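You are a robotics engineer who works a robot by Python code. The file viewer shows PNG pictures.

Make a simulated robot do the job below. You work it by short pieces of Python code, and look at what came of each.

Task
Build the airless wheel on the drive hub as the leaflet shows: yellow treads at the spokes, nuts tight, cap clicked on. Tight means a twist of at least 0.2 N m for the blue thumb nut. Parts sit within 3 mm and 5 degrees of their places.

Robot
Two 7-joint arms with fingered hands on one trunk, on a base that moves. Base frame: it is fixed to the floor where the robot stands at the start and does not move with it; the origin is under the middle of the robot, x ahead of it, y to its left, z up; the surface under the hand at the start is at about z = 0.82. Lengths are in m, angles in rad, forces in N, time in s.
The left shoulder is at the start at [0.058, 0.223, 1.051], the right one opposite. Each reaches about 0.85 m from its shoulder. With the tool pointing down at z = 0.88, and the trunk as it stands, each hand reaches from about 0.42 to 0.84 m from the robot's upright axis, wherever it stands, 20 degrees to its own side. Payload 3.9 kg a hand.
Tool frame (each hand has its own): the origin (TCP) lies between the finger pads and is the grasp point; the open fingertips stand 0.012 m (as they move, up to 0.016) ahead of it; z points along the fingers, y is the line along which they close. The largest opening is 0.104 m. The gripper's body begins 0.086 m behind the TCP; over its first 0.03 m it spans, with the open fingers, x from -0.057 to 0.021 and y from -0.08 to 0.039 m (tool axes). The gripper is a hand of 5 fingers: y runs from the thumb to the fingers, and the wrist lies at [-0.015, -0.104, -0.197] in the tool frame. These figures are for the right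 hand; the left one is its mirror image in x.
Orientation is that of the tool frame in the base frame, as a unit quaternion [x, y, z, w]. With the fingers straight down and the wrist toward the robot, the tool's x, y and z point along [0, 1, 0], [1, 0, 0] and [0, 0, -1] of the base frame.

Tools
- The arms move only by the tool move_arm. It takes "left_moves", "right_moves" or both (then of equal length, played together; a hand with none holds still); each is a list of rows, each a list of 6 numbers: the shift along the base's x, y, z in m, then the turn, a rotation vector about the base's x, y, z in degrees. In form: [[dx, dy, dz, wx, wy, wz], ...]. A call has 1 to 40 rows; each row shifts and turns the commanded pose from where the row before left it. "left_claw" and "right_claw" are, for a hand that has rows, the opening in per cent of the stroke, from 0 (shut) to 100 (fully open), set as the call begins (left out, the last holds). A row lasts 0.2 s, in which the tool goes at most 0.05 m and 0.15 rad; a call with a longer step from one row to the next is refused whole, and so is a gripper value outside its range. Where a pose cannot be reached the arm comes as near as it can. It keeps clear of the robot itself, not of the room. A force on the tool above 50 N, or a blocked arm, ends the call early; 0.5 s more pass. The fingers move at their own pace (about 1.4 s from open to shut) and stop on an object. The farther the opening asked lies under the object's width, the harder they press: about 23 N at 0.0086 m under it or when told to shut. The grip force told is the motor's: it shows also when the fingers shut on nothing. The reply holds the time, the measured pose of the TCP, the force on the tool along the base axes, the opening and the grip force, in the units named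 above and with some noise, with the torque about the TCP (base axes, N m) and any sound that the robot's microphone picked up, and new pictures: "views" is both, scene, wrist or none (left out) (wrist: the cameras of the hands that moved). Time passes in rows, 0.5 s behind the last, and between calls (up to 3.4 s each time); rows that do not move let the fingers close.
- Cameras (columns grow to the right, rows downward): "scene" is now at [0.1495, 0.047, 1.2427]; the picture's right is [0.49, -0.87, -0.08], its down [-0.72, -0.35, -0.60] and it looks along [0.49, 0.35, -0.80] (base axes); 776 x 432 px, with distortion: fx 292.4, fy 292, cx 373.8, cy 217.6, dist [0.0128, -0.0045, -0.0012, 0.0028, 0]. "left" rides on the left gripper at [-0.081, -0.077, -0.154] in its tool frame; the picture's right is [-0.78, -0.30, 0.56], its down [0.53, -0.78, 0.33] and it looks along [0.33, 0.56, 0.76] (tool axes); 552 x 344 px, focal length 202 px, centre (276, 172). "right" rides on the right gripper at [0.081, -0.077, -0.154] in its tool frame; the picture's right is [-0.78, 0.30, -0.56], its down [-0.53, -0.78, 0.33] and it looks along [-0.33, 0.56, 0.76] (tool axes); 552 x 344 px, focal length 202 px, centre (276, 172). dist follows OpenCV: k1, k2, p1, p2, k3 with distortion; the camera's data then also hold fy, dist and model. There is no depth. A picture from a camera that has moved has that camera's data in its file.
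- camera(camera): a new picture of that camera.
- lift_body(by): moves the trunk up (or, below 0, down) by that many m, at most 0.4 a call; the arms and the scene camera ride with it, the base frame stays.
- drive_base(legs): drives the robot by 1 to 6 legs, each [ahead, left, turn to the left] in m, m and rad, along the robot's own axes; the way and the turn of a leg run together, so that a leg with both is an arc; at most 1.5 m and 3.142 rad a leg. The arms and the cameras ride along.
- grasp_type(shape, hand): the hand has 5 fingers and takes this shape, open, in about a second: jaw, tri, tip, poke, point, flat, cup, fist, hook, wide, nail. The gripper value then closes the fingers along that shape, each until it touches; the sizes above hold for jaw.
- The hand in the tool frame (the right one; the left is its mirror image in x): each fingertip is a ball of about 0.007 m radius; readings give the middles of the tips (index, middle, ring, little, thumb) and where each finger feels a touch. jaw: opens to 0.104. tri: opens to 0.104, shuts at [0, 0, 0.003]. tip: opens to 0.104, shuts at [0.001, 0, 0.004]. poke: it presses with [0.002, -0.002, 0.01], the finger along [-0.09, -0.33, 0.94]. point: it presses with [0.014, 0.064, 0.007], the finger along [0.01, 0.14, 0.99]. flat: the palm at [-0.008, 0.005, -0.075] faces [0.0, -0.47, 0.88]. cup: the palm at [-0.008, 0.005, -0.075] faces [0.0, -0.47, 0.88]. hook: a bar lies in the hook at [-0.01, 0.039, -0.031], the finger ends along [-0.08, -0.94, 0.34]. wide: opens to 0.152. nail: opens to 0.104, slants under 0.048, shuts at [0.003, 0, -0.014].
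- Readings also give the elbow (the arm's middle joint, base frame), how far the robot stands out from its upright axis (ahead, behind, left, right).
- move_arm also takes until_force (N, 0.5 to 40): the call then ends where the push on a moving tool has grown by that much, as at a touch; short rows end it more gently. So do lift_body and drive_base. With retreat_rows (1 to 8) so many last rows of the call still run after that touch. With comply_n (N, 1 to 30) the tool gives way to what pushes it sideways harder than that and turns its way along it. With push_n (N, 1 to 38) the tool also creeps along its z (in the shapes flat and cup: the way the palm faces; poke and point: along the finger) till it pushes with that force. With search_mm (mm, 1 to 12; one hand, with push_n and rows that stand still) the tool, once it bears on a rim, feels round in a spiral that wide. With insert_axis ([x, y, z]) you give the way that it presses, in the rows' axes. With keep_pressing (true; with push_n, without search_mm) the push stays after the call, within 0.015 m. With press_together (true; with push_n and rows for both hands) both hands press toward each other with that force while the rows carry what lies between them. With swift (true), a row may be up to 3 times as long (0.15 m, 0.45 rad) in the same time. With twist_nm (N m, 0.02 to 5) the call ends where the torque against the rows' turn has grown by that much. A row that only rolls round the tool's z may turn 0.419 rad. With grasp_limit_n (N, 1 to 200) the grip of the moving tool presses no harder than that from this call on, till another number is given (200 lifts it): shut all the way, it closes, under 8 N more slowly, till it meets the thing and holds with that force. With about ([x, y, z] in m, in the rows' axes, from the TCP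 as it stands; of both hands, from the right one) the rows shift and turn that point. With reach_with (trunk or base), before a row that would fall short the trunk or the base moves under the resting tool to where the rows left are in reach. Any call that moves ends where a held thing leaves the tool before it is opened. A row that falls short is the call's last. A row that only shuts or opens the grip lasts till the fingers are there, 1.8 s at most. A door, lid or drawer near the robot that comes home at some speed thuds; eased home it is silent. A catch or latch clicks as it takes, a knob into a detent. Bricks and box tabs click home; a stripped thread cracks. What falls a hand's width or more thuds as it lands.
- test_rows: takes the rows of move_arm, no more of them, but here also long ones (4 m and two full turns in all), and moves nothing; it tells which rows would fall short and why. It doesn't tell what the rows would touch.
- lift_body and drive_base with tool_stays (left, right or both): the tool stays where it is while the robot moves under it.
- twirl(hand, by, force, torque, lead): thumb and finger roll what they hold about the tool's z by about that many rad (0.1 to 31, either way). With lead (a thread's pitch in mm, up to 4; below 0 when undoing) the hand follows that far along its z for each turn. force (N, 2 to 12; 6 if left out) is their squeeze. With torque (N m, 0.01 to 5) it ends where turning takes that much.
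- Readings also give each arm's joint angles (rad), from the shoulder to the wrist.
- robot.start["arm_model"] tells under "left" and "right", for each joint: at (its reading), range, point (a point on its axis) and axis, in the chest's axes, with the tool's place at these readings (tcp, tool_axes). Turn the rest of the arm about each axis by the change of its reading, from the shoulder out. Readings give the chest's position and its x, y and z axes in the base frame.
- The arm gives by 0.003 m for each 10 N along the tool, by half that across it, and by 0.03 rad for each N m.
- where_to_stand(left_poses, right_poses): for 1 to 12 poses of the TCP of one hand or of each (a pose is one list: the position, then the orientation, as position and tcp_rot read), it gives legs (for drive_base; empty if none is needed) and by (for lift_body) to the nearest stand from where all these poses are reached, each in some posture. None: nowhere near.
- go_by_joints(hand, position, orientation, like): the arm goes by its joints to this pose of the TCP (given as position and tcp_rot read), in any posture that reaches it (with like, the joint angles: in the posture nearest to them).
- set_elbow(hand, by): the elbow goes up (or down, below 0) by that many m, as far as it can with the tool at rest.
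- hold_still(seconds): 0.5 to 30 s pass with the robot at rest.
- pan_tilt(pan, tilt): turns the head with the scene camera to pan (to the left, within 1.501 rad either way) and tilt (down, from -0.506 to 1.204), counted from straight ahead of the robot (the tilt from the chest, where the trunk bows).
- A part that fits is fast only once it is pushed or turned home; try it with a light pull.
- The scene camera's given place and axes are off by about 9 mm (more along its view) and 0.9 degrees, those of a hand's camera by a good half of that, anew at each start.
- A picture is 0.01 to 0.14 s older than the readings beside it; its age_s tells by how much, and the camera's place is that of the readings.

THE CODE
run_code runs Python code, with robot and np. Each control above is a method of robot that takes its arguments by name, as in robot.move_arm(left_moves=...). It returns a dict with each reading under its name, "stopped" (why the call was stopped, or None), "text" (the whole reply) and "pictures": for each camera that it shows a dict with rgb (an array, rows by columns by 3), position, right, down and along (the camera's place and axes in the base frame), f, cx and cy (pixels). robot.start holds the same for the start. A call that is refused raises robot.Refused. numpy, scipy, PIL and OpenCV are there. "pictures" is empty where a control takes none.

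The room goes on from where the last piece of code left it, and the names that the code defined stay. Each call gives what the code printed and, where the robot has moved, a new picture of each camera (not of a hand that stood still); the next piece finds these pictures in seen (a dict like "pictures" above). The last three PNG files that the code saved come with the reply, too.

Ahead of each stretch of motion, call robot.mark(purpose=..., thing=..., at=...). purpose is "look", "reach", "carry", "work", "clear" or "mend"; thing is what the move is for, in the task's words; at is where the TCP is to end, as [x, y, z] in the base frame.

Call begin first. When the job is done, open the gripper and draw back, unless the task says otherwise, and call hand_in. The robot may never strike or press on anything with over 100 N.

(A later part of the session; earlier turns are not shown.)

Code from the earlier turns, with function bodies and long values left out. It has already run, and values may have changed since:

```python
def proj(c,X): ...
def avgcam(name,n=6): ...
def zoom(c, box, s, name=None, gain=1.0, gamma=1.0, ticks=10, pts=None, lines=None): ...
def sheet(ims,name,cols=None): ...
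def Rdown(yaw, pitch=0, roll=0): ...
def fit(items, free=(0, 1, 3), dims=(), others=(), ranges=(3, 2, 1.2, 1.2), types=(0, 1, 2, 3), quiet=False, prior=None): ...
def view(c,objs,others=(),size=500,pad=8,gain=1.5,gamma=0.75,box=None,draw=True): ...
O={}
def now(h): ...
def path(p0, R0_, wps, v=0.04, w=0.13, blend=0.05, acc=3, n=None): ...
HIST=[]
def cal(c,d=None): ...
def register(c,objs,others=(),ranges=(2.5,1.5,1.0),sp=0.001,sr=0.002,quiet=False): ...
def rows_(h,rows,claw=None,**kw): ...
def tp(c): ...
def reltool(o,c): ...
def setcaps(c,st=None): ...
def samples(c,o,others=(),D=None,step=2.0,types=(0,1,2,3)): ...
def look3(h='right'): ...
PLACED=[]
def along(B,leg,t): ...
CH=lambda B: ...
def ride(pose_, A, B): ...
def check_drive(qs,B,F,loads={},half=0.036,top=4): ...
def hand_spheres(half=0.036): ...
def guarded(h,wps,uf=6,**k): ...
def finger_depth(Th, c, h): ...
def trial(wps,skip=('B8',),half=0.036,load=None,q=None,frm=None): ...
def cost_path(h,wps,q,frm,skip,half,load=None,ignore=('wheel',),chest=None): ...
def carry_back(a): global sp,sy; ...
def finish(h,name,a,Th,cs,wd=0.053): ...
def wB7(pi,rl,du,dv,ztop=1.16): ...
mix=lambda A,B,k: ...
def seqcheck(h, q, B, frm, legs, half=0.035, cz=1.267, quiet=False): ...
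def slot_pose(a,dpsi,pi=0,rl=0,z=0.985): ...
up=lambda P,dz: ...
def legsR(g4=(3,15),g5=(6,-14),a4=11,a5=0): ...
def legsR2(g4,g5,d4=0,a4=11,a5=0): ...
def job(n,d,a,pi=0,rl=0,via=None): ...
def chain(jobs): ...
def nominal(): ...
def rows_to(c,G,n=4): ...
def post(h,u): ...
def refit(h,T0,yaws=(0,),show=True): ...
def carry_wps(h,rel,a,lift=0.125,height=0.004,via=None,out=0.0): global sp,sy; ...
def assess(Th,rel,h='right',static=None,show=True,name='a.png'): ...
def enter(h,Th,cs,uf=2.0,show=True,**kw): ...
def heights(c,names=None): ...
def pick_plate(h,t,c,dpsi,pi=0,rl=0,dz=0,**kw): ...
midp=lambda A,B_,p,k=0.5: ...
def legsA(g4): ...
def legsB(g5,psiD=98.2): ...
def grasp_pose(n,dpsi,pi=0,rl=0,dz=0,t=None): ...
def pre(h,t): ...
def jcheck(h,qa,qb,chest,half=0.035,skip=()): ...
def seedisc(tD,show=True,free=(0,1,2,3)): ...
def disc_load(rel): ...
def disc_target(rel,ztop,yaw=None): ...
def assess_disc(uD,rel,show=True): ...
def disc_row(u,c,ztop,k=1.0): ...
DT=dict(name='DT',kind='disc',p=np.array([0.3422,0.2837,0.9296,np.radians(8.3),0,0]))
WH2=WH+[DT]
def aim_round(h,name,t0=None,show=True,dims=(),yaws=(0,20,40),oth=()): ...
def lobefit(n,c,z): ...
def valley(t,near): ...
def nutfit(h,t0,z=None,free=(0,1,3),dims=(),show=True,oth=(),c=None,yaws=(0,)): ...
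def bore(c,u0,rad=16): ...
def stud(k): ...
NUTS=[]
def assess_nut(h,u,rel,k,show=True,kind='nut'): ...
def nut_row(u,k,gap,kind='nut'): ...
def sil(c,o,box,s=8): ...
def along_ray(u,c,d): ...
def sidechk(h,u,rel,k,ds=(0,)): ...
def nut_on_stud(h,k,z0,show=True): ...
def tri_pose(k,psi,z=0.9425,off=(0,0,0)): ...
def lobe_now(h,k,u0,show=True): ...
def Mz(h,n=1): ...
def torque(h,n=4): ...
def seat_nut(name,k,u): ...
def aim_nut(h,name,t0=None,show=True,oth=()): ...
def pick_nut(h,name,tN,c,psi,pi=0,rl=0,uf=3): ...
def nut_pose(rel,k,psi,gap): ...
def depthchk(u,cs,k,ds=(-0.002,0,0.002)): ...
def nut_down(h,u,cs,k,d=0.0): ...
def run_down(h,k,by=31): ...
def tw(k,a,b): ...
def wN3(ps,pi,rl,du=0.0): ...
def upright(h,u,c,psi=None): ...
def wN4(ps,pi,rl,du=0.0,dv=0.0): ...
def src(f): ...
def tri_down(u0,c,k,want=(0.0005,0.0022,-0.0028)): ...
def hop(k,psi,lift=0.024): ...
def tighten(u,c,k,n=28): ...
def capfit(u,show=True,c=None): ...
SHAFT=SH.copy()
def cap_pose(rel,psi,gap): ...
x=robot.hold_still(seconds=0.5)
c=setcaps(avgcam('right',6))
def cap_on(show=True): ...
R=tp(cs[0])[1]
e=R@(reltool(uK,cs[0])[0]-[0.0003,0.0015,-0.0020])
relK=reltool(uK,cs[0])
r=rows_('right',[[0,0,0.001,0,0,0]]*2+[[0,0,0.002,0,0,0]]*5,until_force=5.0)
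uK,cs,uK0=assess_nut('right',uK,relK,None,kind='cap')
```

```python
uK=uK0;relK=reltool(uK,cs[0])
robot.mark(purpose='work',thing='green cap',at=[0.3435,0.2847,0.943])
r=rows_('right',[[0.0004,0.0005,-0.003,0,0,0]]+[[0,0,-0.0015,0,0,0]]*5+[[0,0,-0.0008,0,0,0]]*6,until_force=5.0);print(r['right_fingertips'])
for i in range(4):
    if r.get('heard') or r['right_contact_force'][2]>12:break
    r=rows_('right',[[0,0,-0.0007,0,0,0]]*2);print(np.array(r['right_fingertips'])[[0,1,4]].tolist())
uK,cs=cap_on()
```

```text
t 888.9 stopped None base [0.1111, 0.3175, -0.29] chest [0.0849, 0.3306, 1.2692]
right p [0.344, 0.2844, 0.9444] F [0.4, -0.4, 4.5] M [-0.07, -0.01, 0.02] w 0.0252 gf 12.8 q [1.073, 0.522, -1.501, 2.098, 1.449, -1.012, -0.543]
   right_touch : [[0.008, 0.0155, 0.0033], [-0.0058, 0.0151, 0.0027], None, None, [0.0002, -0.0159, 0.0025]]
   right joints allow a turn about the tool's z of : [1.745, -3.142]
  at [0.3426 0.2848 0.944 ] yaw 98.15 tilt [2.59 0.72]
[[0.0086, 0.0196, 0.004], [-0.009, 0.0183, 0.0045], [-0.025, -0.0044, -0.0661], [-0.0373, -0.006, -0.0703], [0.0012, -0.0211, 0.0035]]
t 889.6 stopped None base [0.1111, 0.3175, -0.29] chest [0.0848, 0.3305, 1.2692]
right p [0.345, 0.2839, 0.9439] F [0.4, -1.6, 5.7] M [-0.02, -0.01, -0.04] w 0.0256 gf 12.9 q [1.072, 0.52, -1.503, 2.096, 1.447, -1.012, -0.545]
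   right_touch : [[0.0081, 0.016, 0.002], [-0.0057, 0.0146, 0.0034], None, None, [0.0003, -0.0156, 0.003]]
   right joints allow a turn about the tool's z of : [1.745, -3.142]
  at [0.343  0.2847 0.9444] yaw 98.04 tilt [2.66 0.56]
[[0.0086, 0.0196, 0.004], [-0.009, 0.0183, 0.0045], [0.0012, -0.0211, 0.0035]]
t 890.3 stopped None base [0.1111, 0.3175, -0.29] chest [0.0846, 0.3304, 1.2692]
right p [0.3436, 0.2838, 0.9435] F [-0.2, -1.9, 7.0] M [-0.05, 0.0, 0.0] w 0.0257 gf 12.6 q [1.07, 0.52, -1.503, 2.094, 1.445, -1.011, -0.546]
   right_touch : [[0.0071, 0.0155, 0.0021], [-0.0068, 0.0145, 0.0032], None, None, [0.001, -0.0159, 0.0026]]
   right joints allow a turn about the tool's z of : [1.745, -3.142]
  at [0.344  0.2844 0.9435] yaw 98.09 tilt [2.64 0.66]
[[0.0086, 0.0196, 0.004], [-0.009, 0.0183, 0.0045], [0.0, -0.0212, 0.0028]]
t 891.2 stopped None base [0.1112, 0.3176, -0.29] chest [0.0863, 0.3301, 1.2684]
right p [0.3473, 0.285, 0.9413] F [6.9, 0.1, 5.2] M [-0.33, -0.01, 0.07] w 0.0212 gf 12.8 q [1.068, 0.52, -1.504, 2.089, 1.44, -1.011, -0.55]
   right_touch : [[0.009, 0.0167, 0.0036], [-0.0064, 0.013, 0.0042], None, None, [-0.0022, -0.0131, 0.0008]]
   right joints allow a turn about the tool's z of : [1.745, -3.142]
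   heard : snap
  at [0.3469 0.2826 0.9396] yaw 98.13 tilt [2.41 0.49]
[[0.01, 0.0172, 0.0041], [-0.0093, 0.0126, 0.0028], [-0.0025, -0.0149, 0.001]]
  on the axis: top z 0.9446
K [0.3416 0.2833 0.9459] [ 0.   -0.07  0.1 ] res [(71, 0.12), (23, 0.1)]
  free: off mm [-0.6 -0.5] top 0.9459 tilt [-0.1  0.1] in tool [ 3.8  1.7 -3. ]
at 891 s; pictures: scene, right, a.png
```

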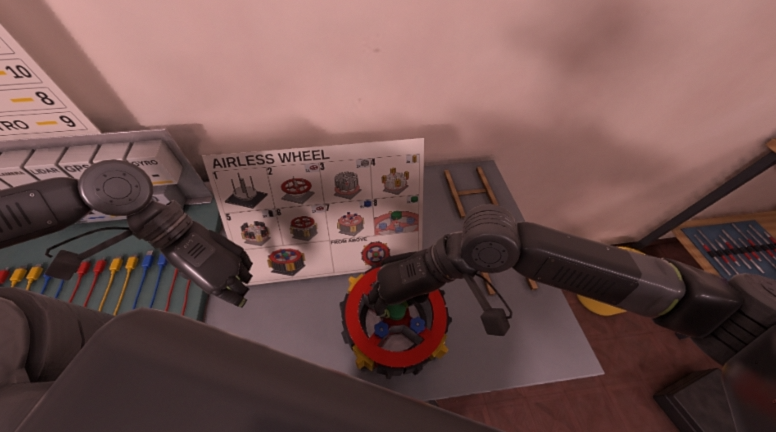

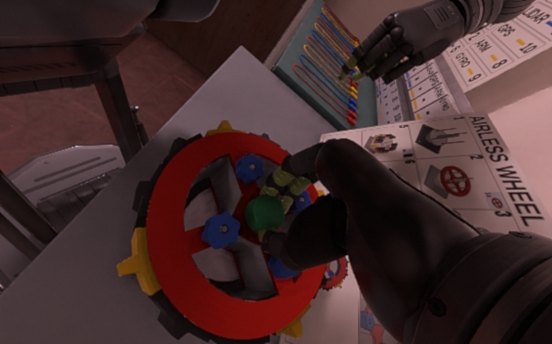

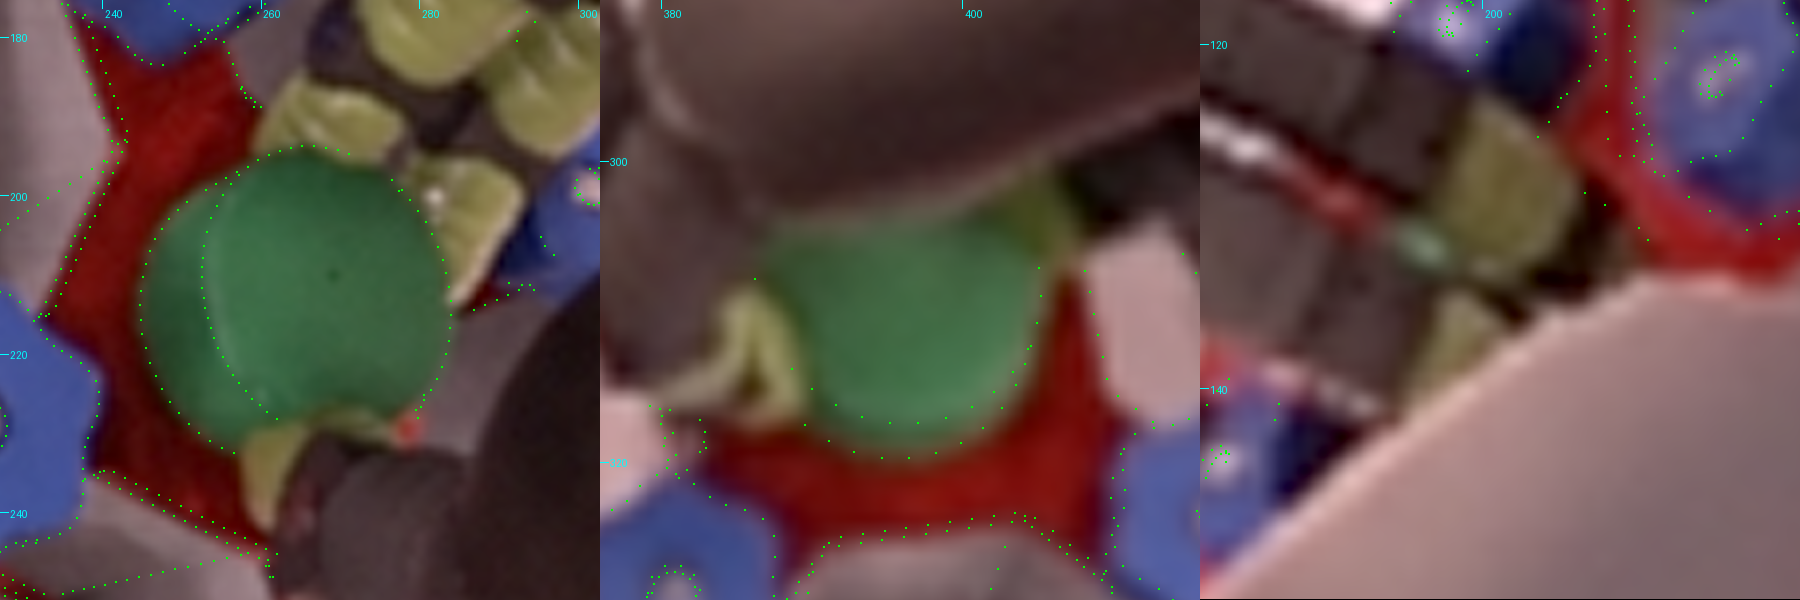

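```python
r=rows_('right',[[0]*6,[0]*6,[0,0,0.0015,0,0,0],[0,0,0.0015,0,0,0],[0]*6],claw=0.037);print(r['right_fingertips'])
uK,cs=cap_on()
```

```text
t 893.5 stopped None base [0.1111, 0.3175, -0.29] chest [0.085, 0.3309, 1.2685]
right p [0.3429, 0.2846, 0.9399] F [0.9, 0.6, 0.8] M [0.01, 0.01, -0.01] w 0.0368 gf 0.0 q [1.065, 0.524, -1.506, 2.1, 1.436, -1.007, -0.545]
   right joints allow a turn about the tool's z of : [1.745, -3.142]
  at [0.3414 0.2846 0.941 ] yaw 98.01 tilt [2.66 0.5 ]
[[0.0099, 0.026, 0.0041], [-0.0094, 0.0257, 0.0039], [-0.025, -0.0073, -0.0547], [-0.0359, -0.0087, -0.0625], [-0.0005, -0.0262, 0.0027]]
  on the axis: top z 0.9449
K [0.3415 0.2832 0.9464] [0.   0.36 0.05] res [(84, 0.15), (26, 0.13)]
  free: off mm [-0.7 -0.6] top 0.9464 tilt [0.4 0. ] in tool [-0.1  1.6 -3.3]
at 894 s; pictures: scene, right, a.png
```

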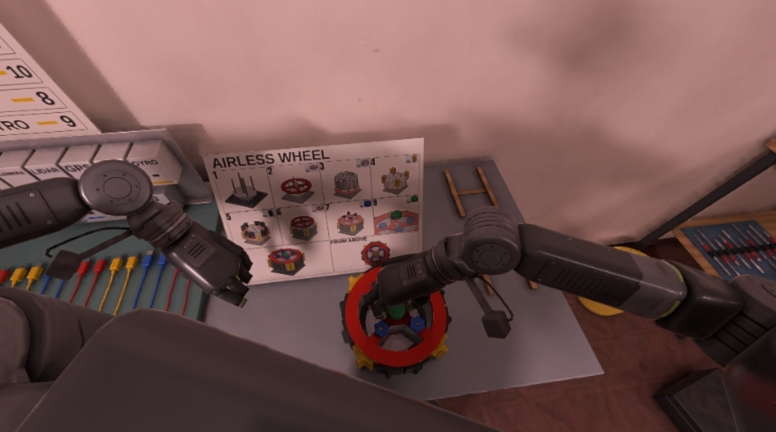

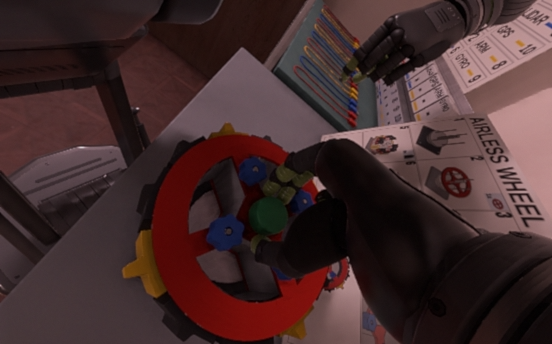

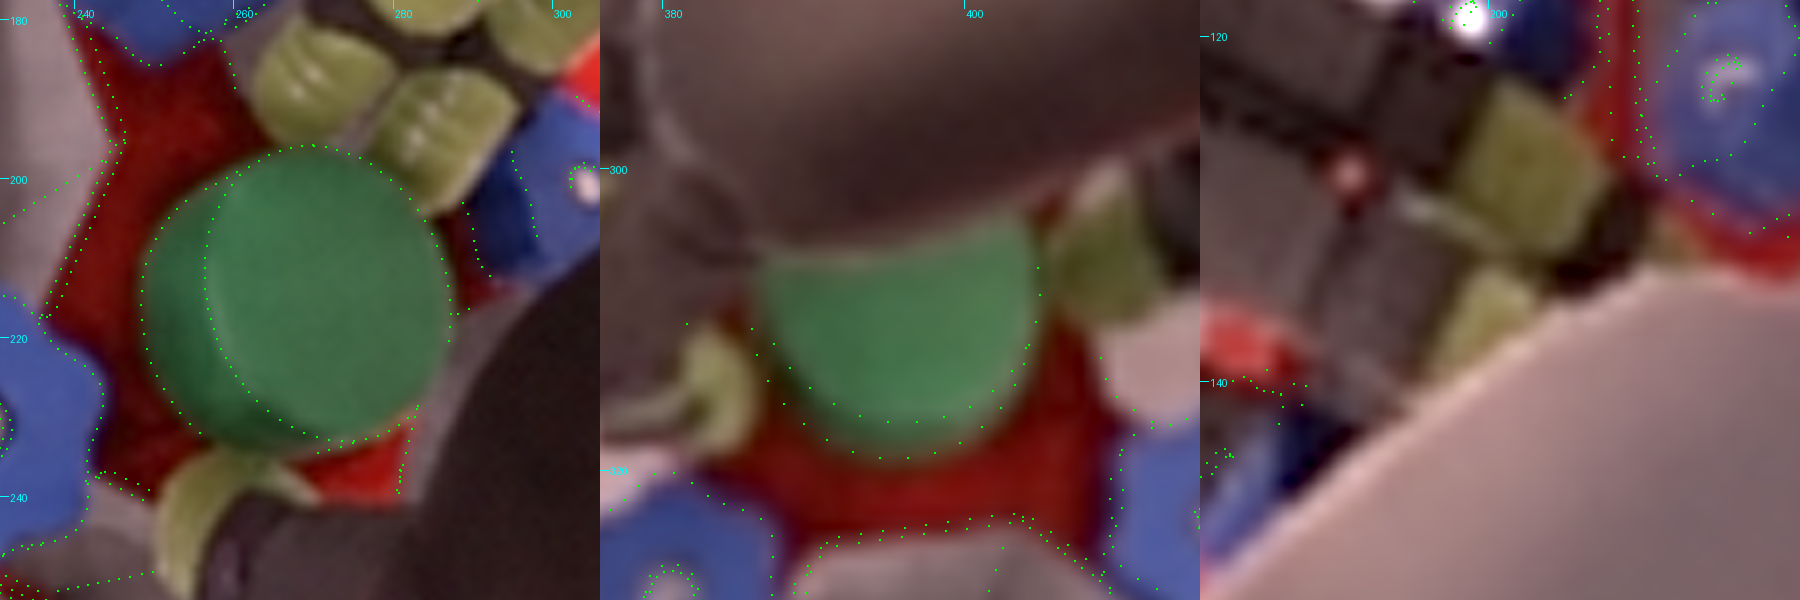

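```python
r=rows_('right',[[0.0003,0,0.0015,0,0,0]]+[[0]*6]*6,claw=0.0,grasp_limit_n=4);print(np.array(r['right_fingertips'])[[0,1,4]].tolist())
F0=r['right_mean force'][2]
for i in range(5):
    r=rows_('right',[[0,0,0.0008,0,0,0]]+[[0]*6]*3);f=r['right_mean force'][2];print('pull',round(F0-f,2),r.get('heard'))
    if r.get('heard') or -f>1.9:break
uK,cs=cap_on()
```

```text
t 895.4 stopped None base [0.1111, 0.3175, -0.29] chest [0.085, 0.3309, 1.2685]
right p [0.3435, 0.2836, 0.9433] F [-0.1, 0.0, -0.1] M [-0.01, 0.01, 0.01] w 0.0242 gf 2.8 q [1.066, 0.524, -1.503, 2.1, 1.44, -1.009, -0.545]
   left_mean force : [-0.21, 0.05, -0.05]
   right_mean force : [0.24, 0.26, 0.91]
   right_touch : [[0.0081, 0.0164, 0.0031], None, None, None, [0.0, -0.0156, 0.0021]]
   right joints allow a turn about the tool's z of : [1.745, -3.142]
  at [0.3426 0.2845 0.9429] yaw 98.12 tilt [2.7  0.53]
[[0.0093, 0.0183, 0.0043], [-0.0086, 0.0185, 0.0043], [0.0002, -0.0199, 0.0018]]
t 896.5 stopped None base [0.1111, 0.3175, -0.29] chest [0.0852, 0.331, 1.2685]
right p [0.3437, 0.2839, 0.9437] F [0.5, -0.1, 0.2] M [0.0, 0.02, 0.0] w 0.0221 gf 3.4 q [1.068, 0.524, -1.503, 2.1, 1.44, -1.009, -0.545]
   left_mean force : [-0.05, 0.07, -0.35]
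   right_mean force : [0.38, -0.19, 0.39]
   right_touch : [[0.0075, 0.0159, 0.0036], [-0.0046, 0.0134, 0.0086], None, None, [0.0004, -0.0168, 0.0034]]
   right joints allow a turn about the tool's z of : [1.745, -3.142]
  at [0.3428 0.2848 0.9434] yaw 98.15 tilt [2.76 0.5 ]
pull 0.52 None
t 897.6 stopped None base [0.1111, 0.3175, -0.29] chest [0.0853, 0.3311, 1.2685]
right p [0.3429, 0.2848, 0.9431] F [0.7, 0.8, -2.9] M [-0.03, -0.01, -0.01] w 0.0218 gf 4.5 q [1.068, 0.524, -1.503, 2.1, 1.442, -1.011, -0.545]
   left_mean force : [0.16, -0.18, 0.13]
   right_mean force : [0.14, 0.66, -2.53]
   right_touch : [[0.0085, 0.0158, 0.0025], [-0.0048, 0.0137, 0.0089], None, None, [0.0011, -0.017, 0.0035]]
   right joints allow a turn about the tool's z of : [1.745, -3.142]
  at [0.3433 0.2848 0.9442] yaw 98.02 tilt [2.61 0.46]
pull 3.44 None
  on the axis: top z 0.9448
K [0.3419 0.2835 0.9454] [0.   0.95 1.82] res [(73, 0.13), (23, 0.11)]
  free: off mm [-0.3 -0.3] top 0.9454 tilt [0.9 1.8] in tool [ 1.1  1.5 -1.4]
at 898 s; pictures: scene, right, a.png
```

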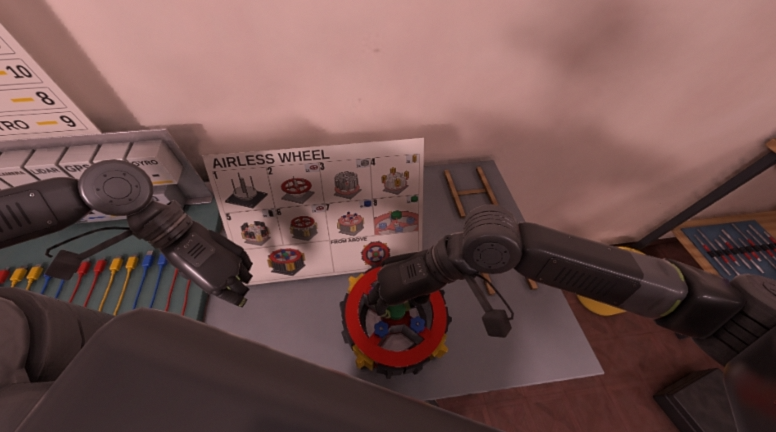

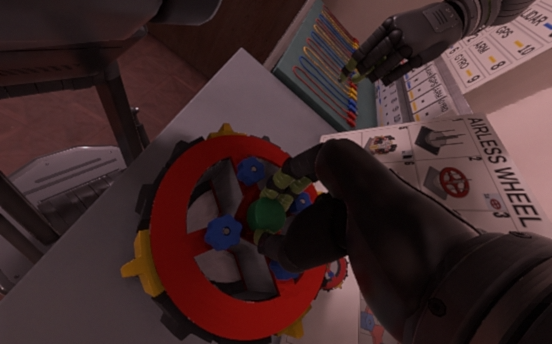

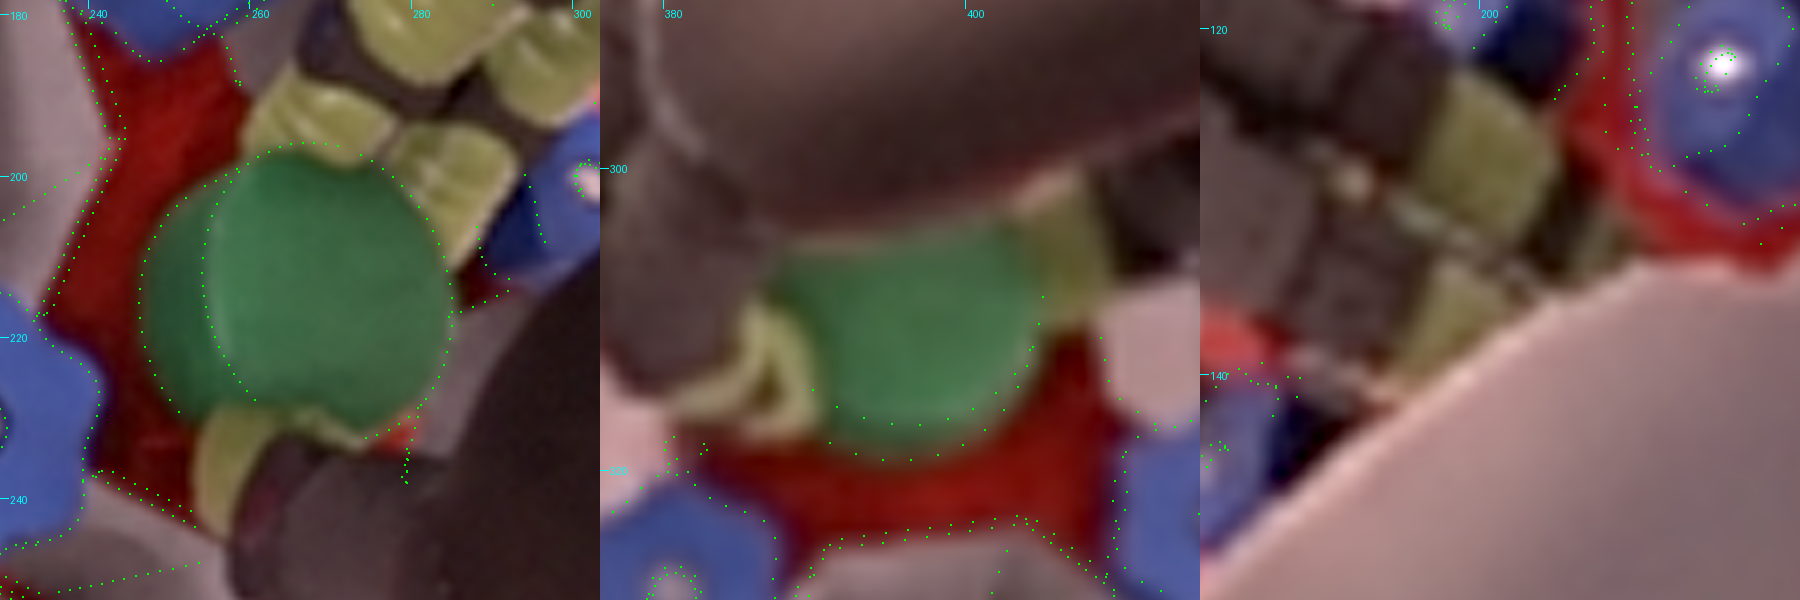

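```python
p,R=now('right');E_=(np.array([0.345,0.17,1.03]),Rdown(98))
robot.mark(purpose='clear',thing='green cap',at=[float(x) for x in E_[0]])
rows,T=path(p+[0,0,-0.0006],R,[(p+[0,0,0.04],R),E_],v=0.03,w=0.13,blend=0.02,acc=2)
rows=[[0,0,-0.0006,0,0,0],[0.]*6,[0.]*6,[0,0,0.004,0,0,0]]+rows+[[0.]*6]
print(robot.test_rows(right_moves=[[float(x) for x in r_] for r_ in rows])['text'].split('\n')[0],np.round([t[0] for t in T[:4]],3))
r=rows_('right',rows,claw=0.038)
uK,cs=cap_on(False)
ims=[]
for x in cs:
    m=np.r_[SHAFT[:2],0.91];q=proj(cal(x),m);dd=(m-x['position'])@x['along'];s=0.135*x['f']/dd
    ims.append(zoom(x,np.array([q[0]-s,q[1]-s,q[0]+s,q[1]+s]),max(1,int(round(440/s))),None,2.2,0.75,0))
for i,n in enumerate('abc'):ims[i].save(n+'.png')
```

```text
every row is in reach [[0.343 0.285 0.944]
 [0.343 0.285 0.957]
 [0.343 0.28  0.981]
 [0.344 0.259 0.995]]
t 901.3 stopped None base [0.1111, 0.3175, -0.29] chest [0.0837, 0.3308, 1.2691]
right p [0.3458, 0.1698, 1.0348] F [0.1, -0.7, -1.2] M [0.04, 0.0, -0.02] w 0.0382 gf 0.1 q [1.21, 0.843, -1.288, 2.21, 1.805, -1.211, -0.73]
   right joints allow a turn about the tool's z of : [0.698, -2.967]
  at [0.345  0.1692 1.0354] yaw 97.99 tilt [ 0.49 -0.07]
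  on the axis: top z 0.9453
K [0.3418 0.2834 0.9458] [ 0.   -0.37  0.95] res [(44, 0.21), (47, 0.11), (21, 0.22)]
  free: off mm [-0.4 -0.4] top 0.9458 tilt [-0.4  0.9] in tool [-13.3 114.6  91.8]
at 901 s; pictures: scene, right, a.png, b.png, c.png
```

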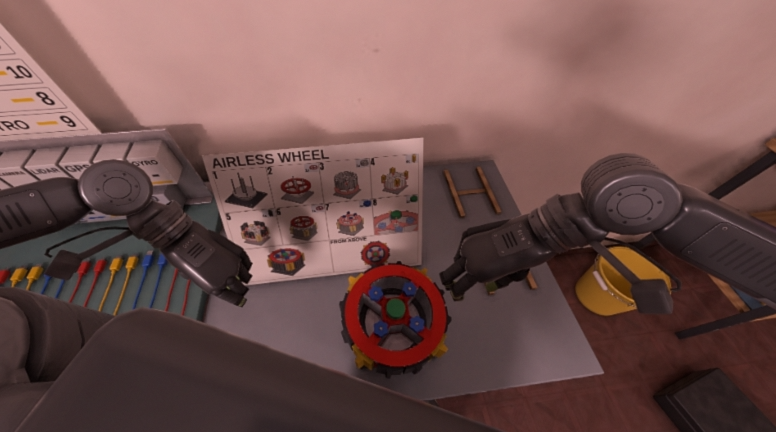

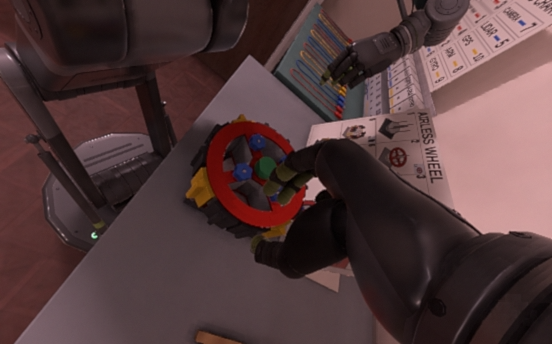

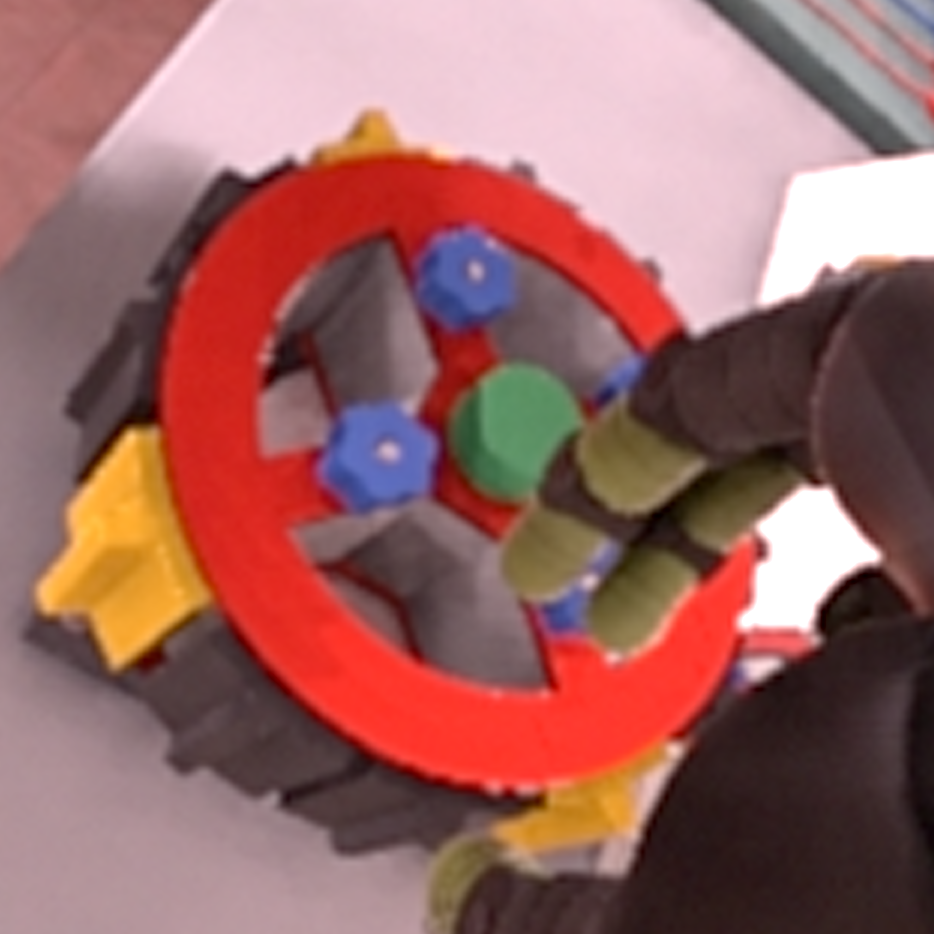

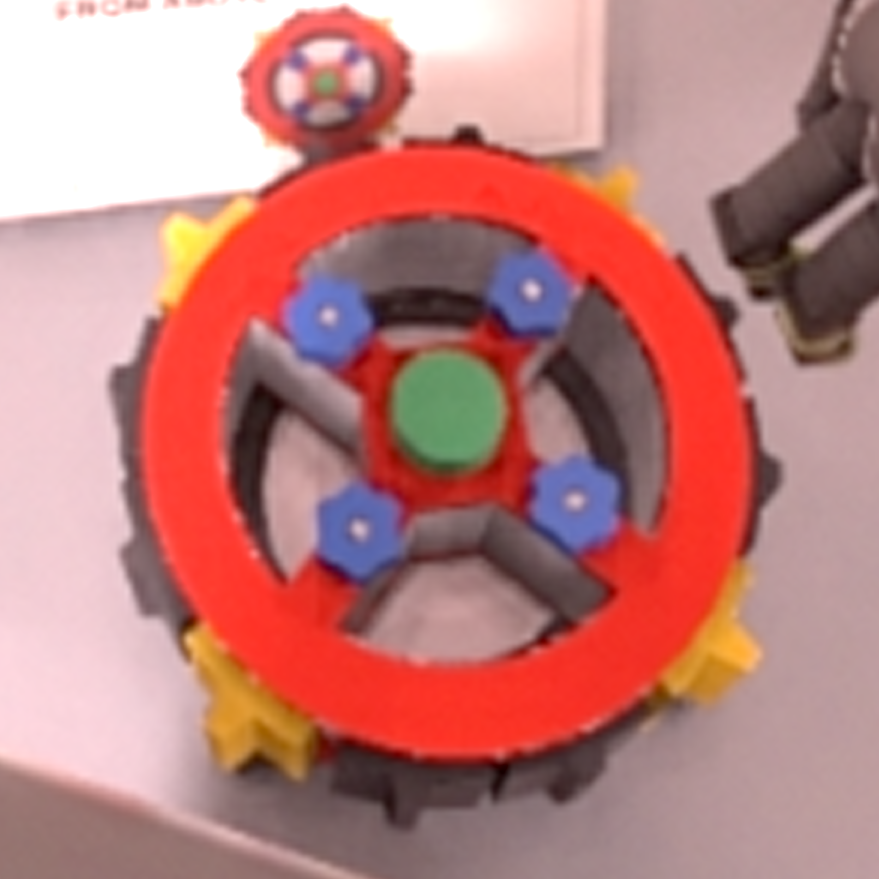

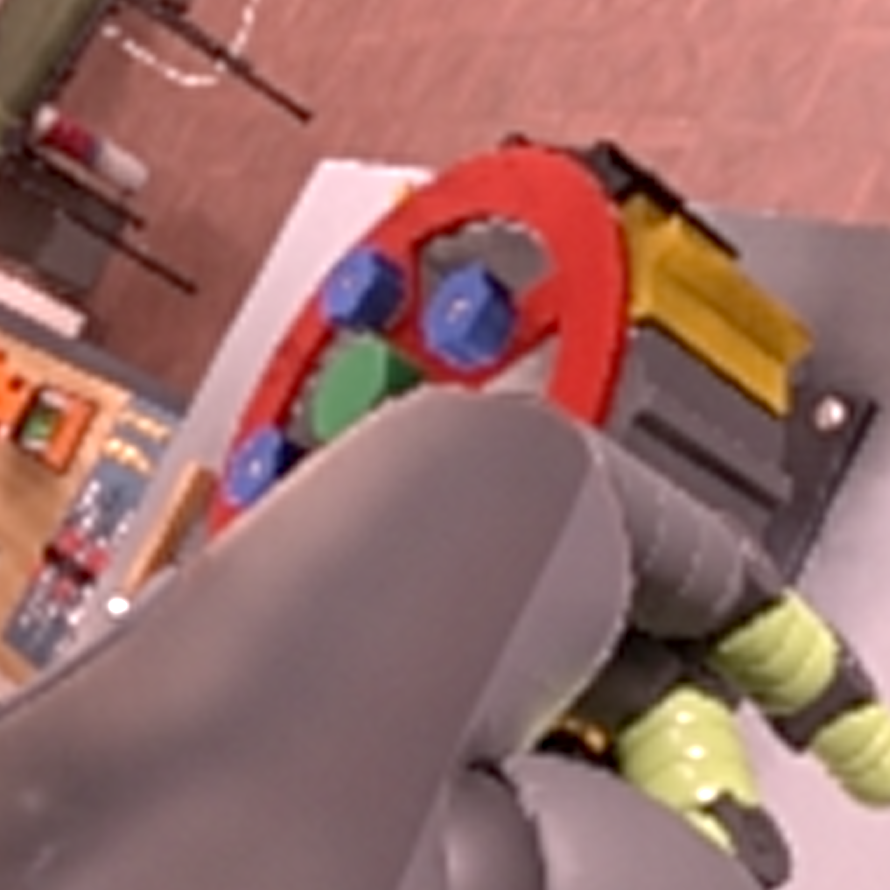

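```python
st=WH2+PLACED+NUTS+[uK]
for n in ('N1','N2','N3','N4'):
    o=O[n];oth=[x for x in st if x is not o];t=dict(o);t['p']=o['p'].copy();use=[x for x in cs if len(samples(x,t,oth)['u'])>12]
    fit([(t,use)],(0,1,2,3),others=oth,ranges=(1.5,1.2,1),prior=[.001,.001,.002,.4,.03,.03],quiet=True)
    print(n,'lobe when tight',round(np.degrees(o['p'][3])%60,1),'now',round(np.degrees(t['p'][3])%60,1),'top',round(t['p'][2],4),[x['name'] for x in use])
x=cs[1];q=proj(cal(x),np.r_[SHAFT[:2],0.94]);view(x,st,size=1000,box=(q[0]-34,q[1]-34,q[0]+34,q[1]+34),gain=2.2).save('a.png')
print([ (r_['t'],r_.get('heard')) for h,r_,p_,R_ in HIST if r_.get('heard')])
```

```text
N1 lobe when tight 50.9 now 52.3 top 0.9458 ['right', 'scene', 'left']
N2 lobe when tight 3.5 now 1.9 top 0.9454 ['right', 'scene', 'left']
N3 lobe when tight 36.4 now 36.7 top 0.945 ['right', 'scene', 'left']
N4 lobe when tight 16.5 now 19.8 top 0.9447 ['right', 'scene']
[(863.8, 'snap'), (877.6, 'pop'), (891.2, 'snap')]
at 901 s; pictures: a.png
```

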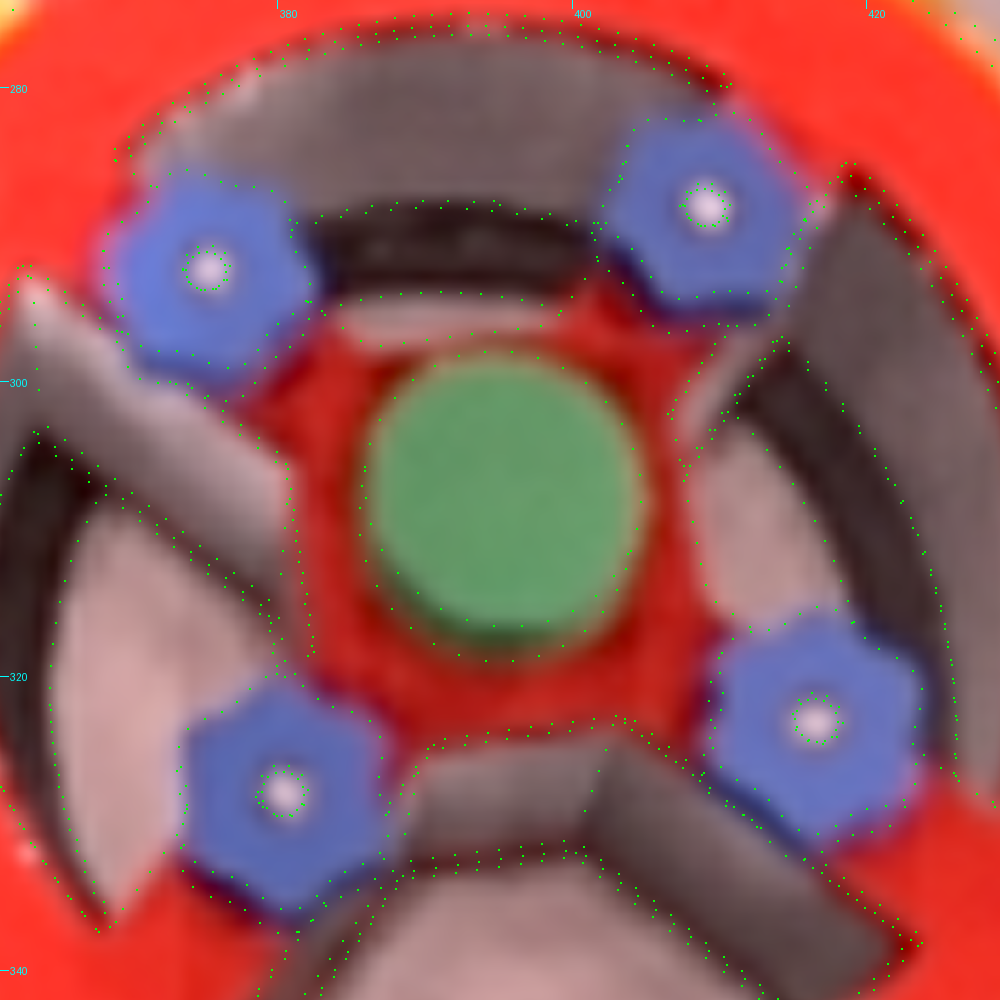

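Request:
hand_in()

```text
Handed in.
```

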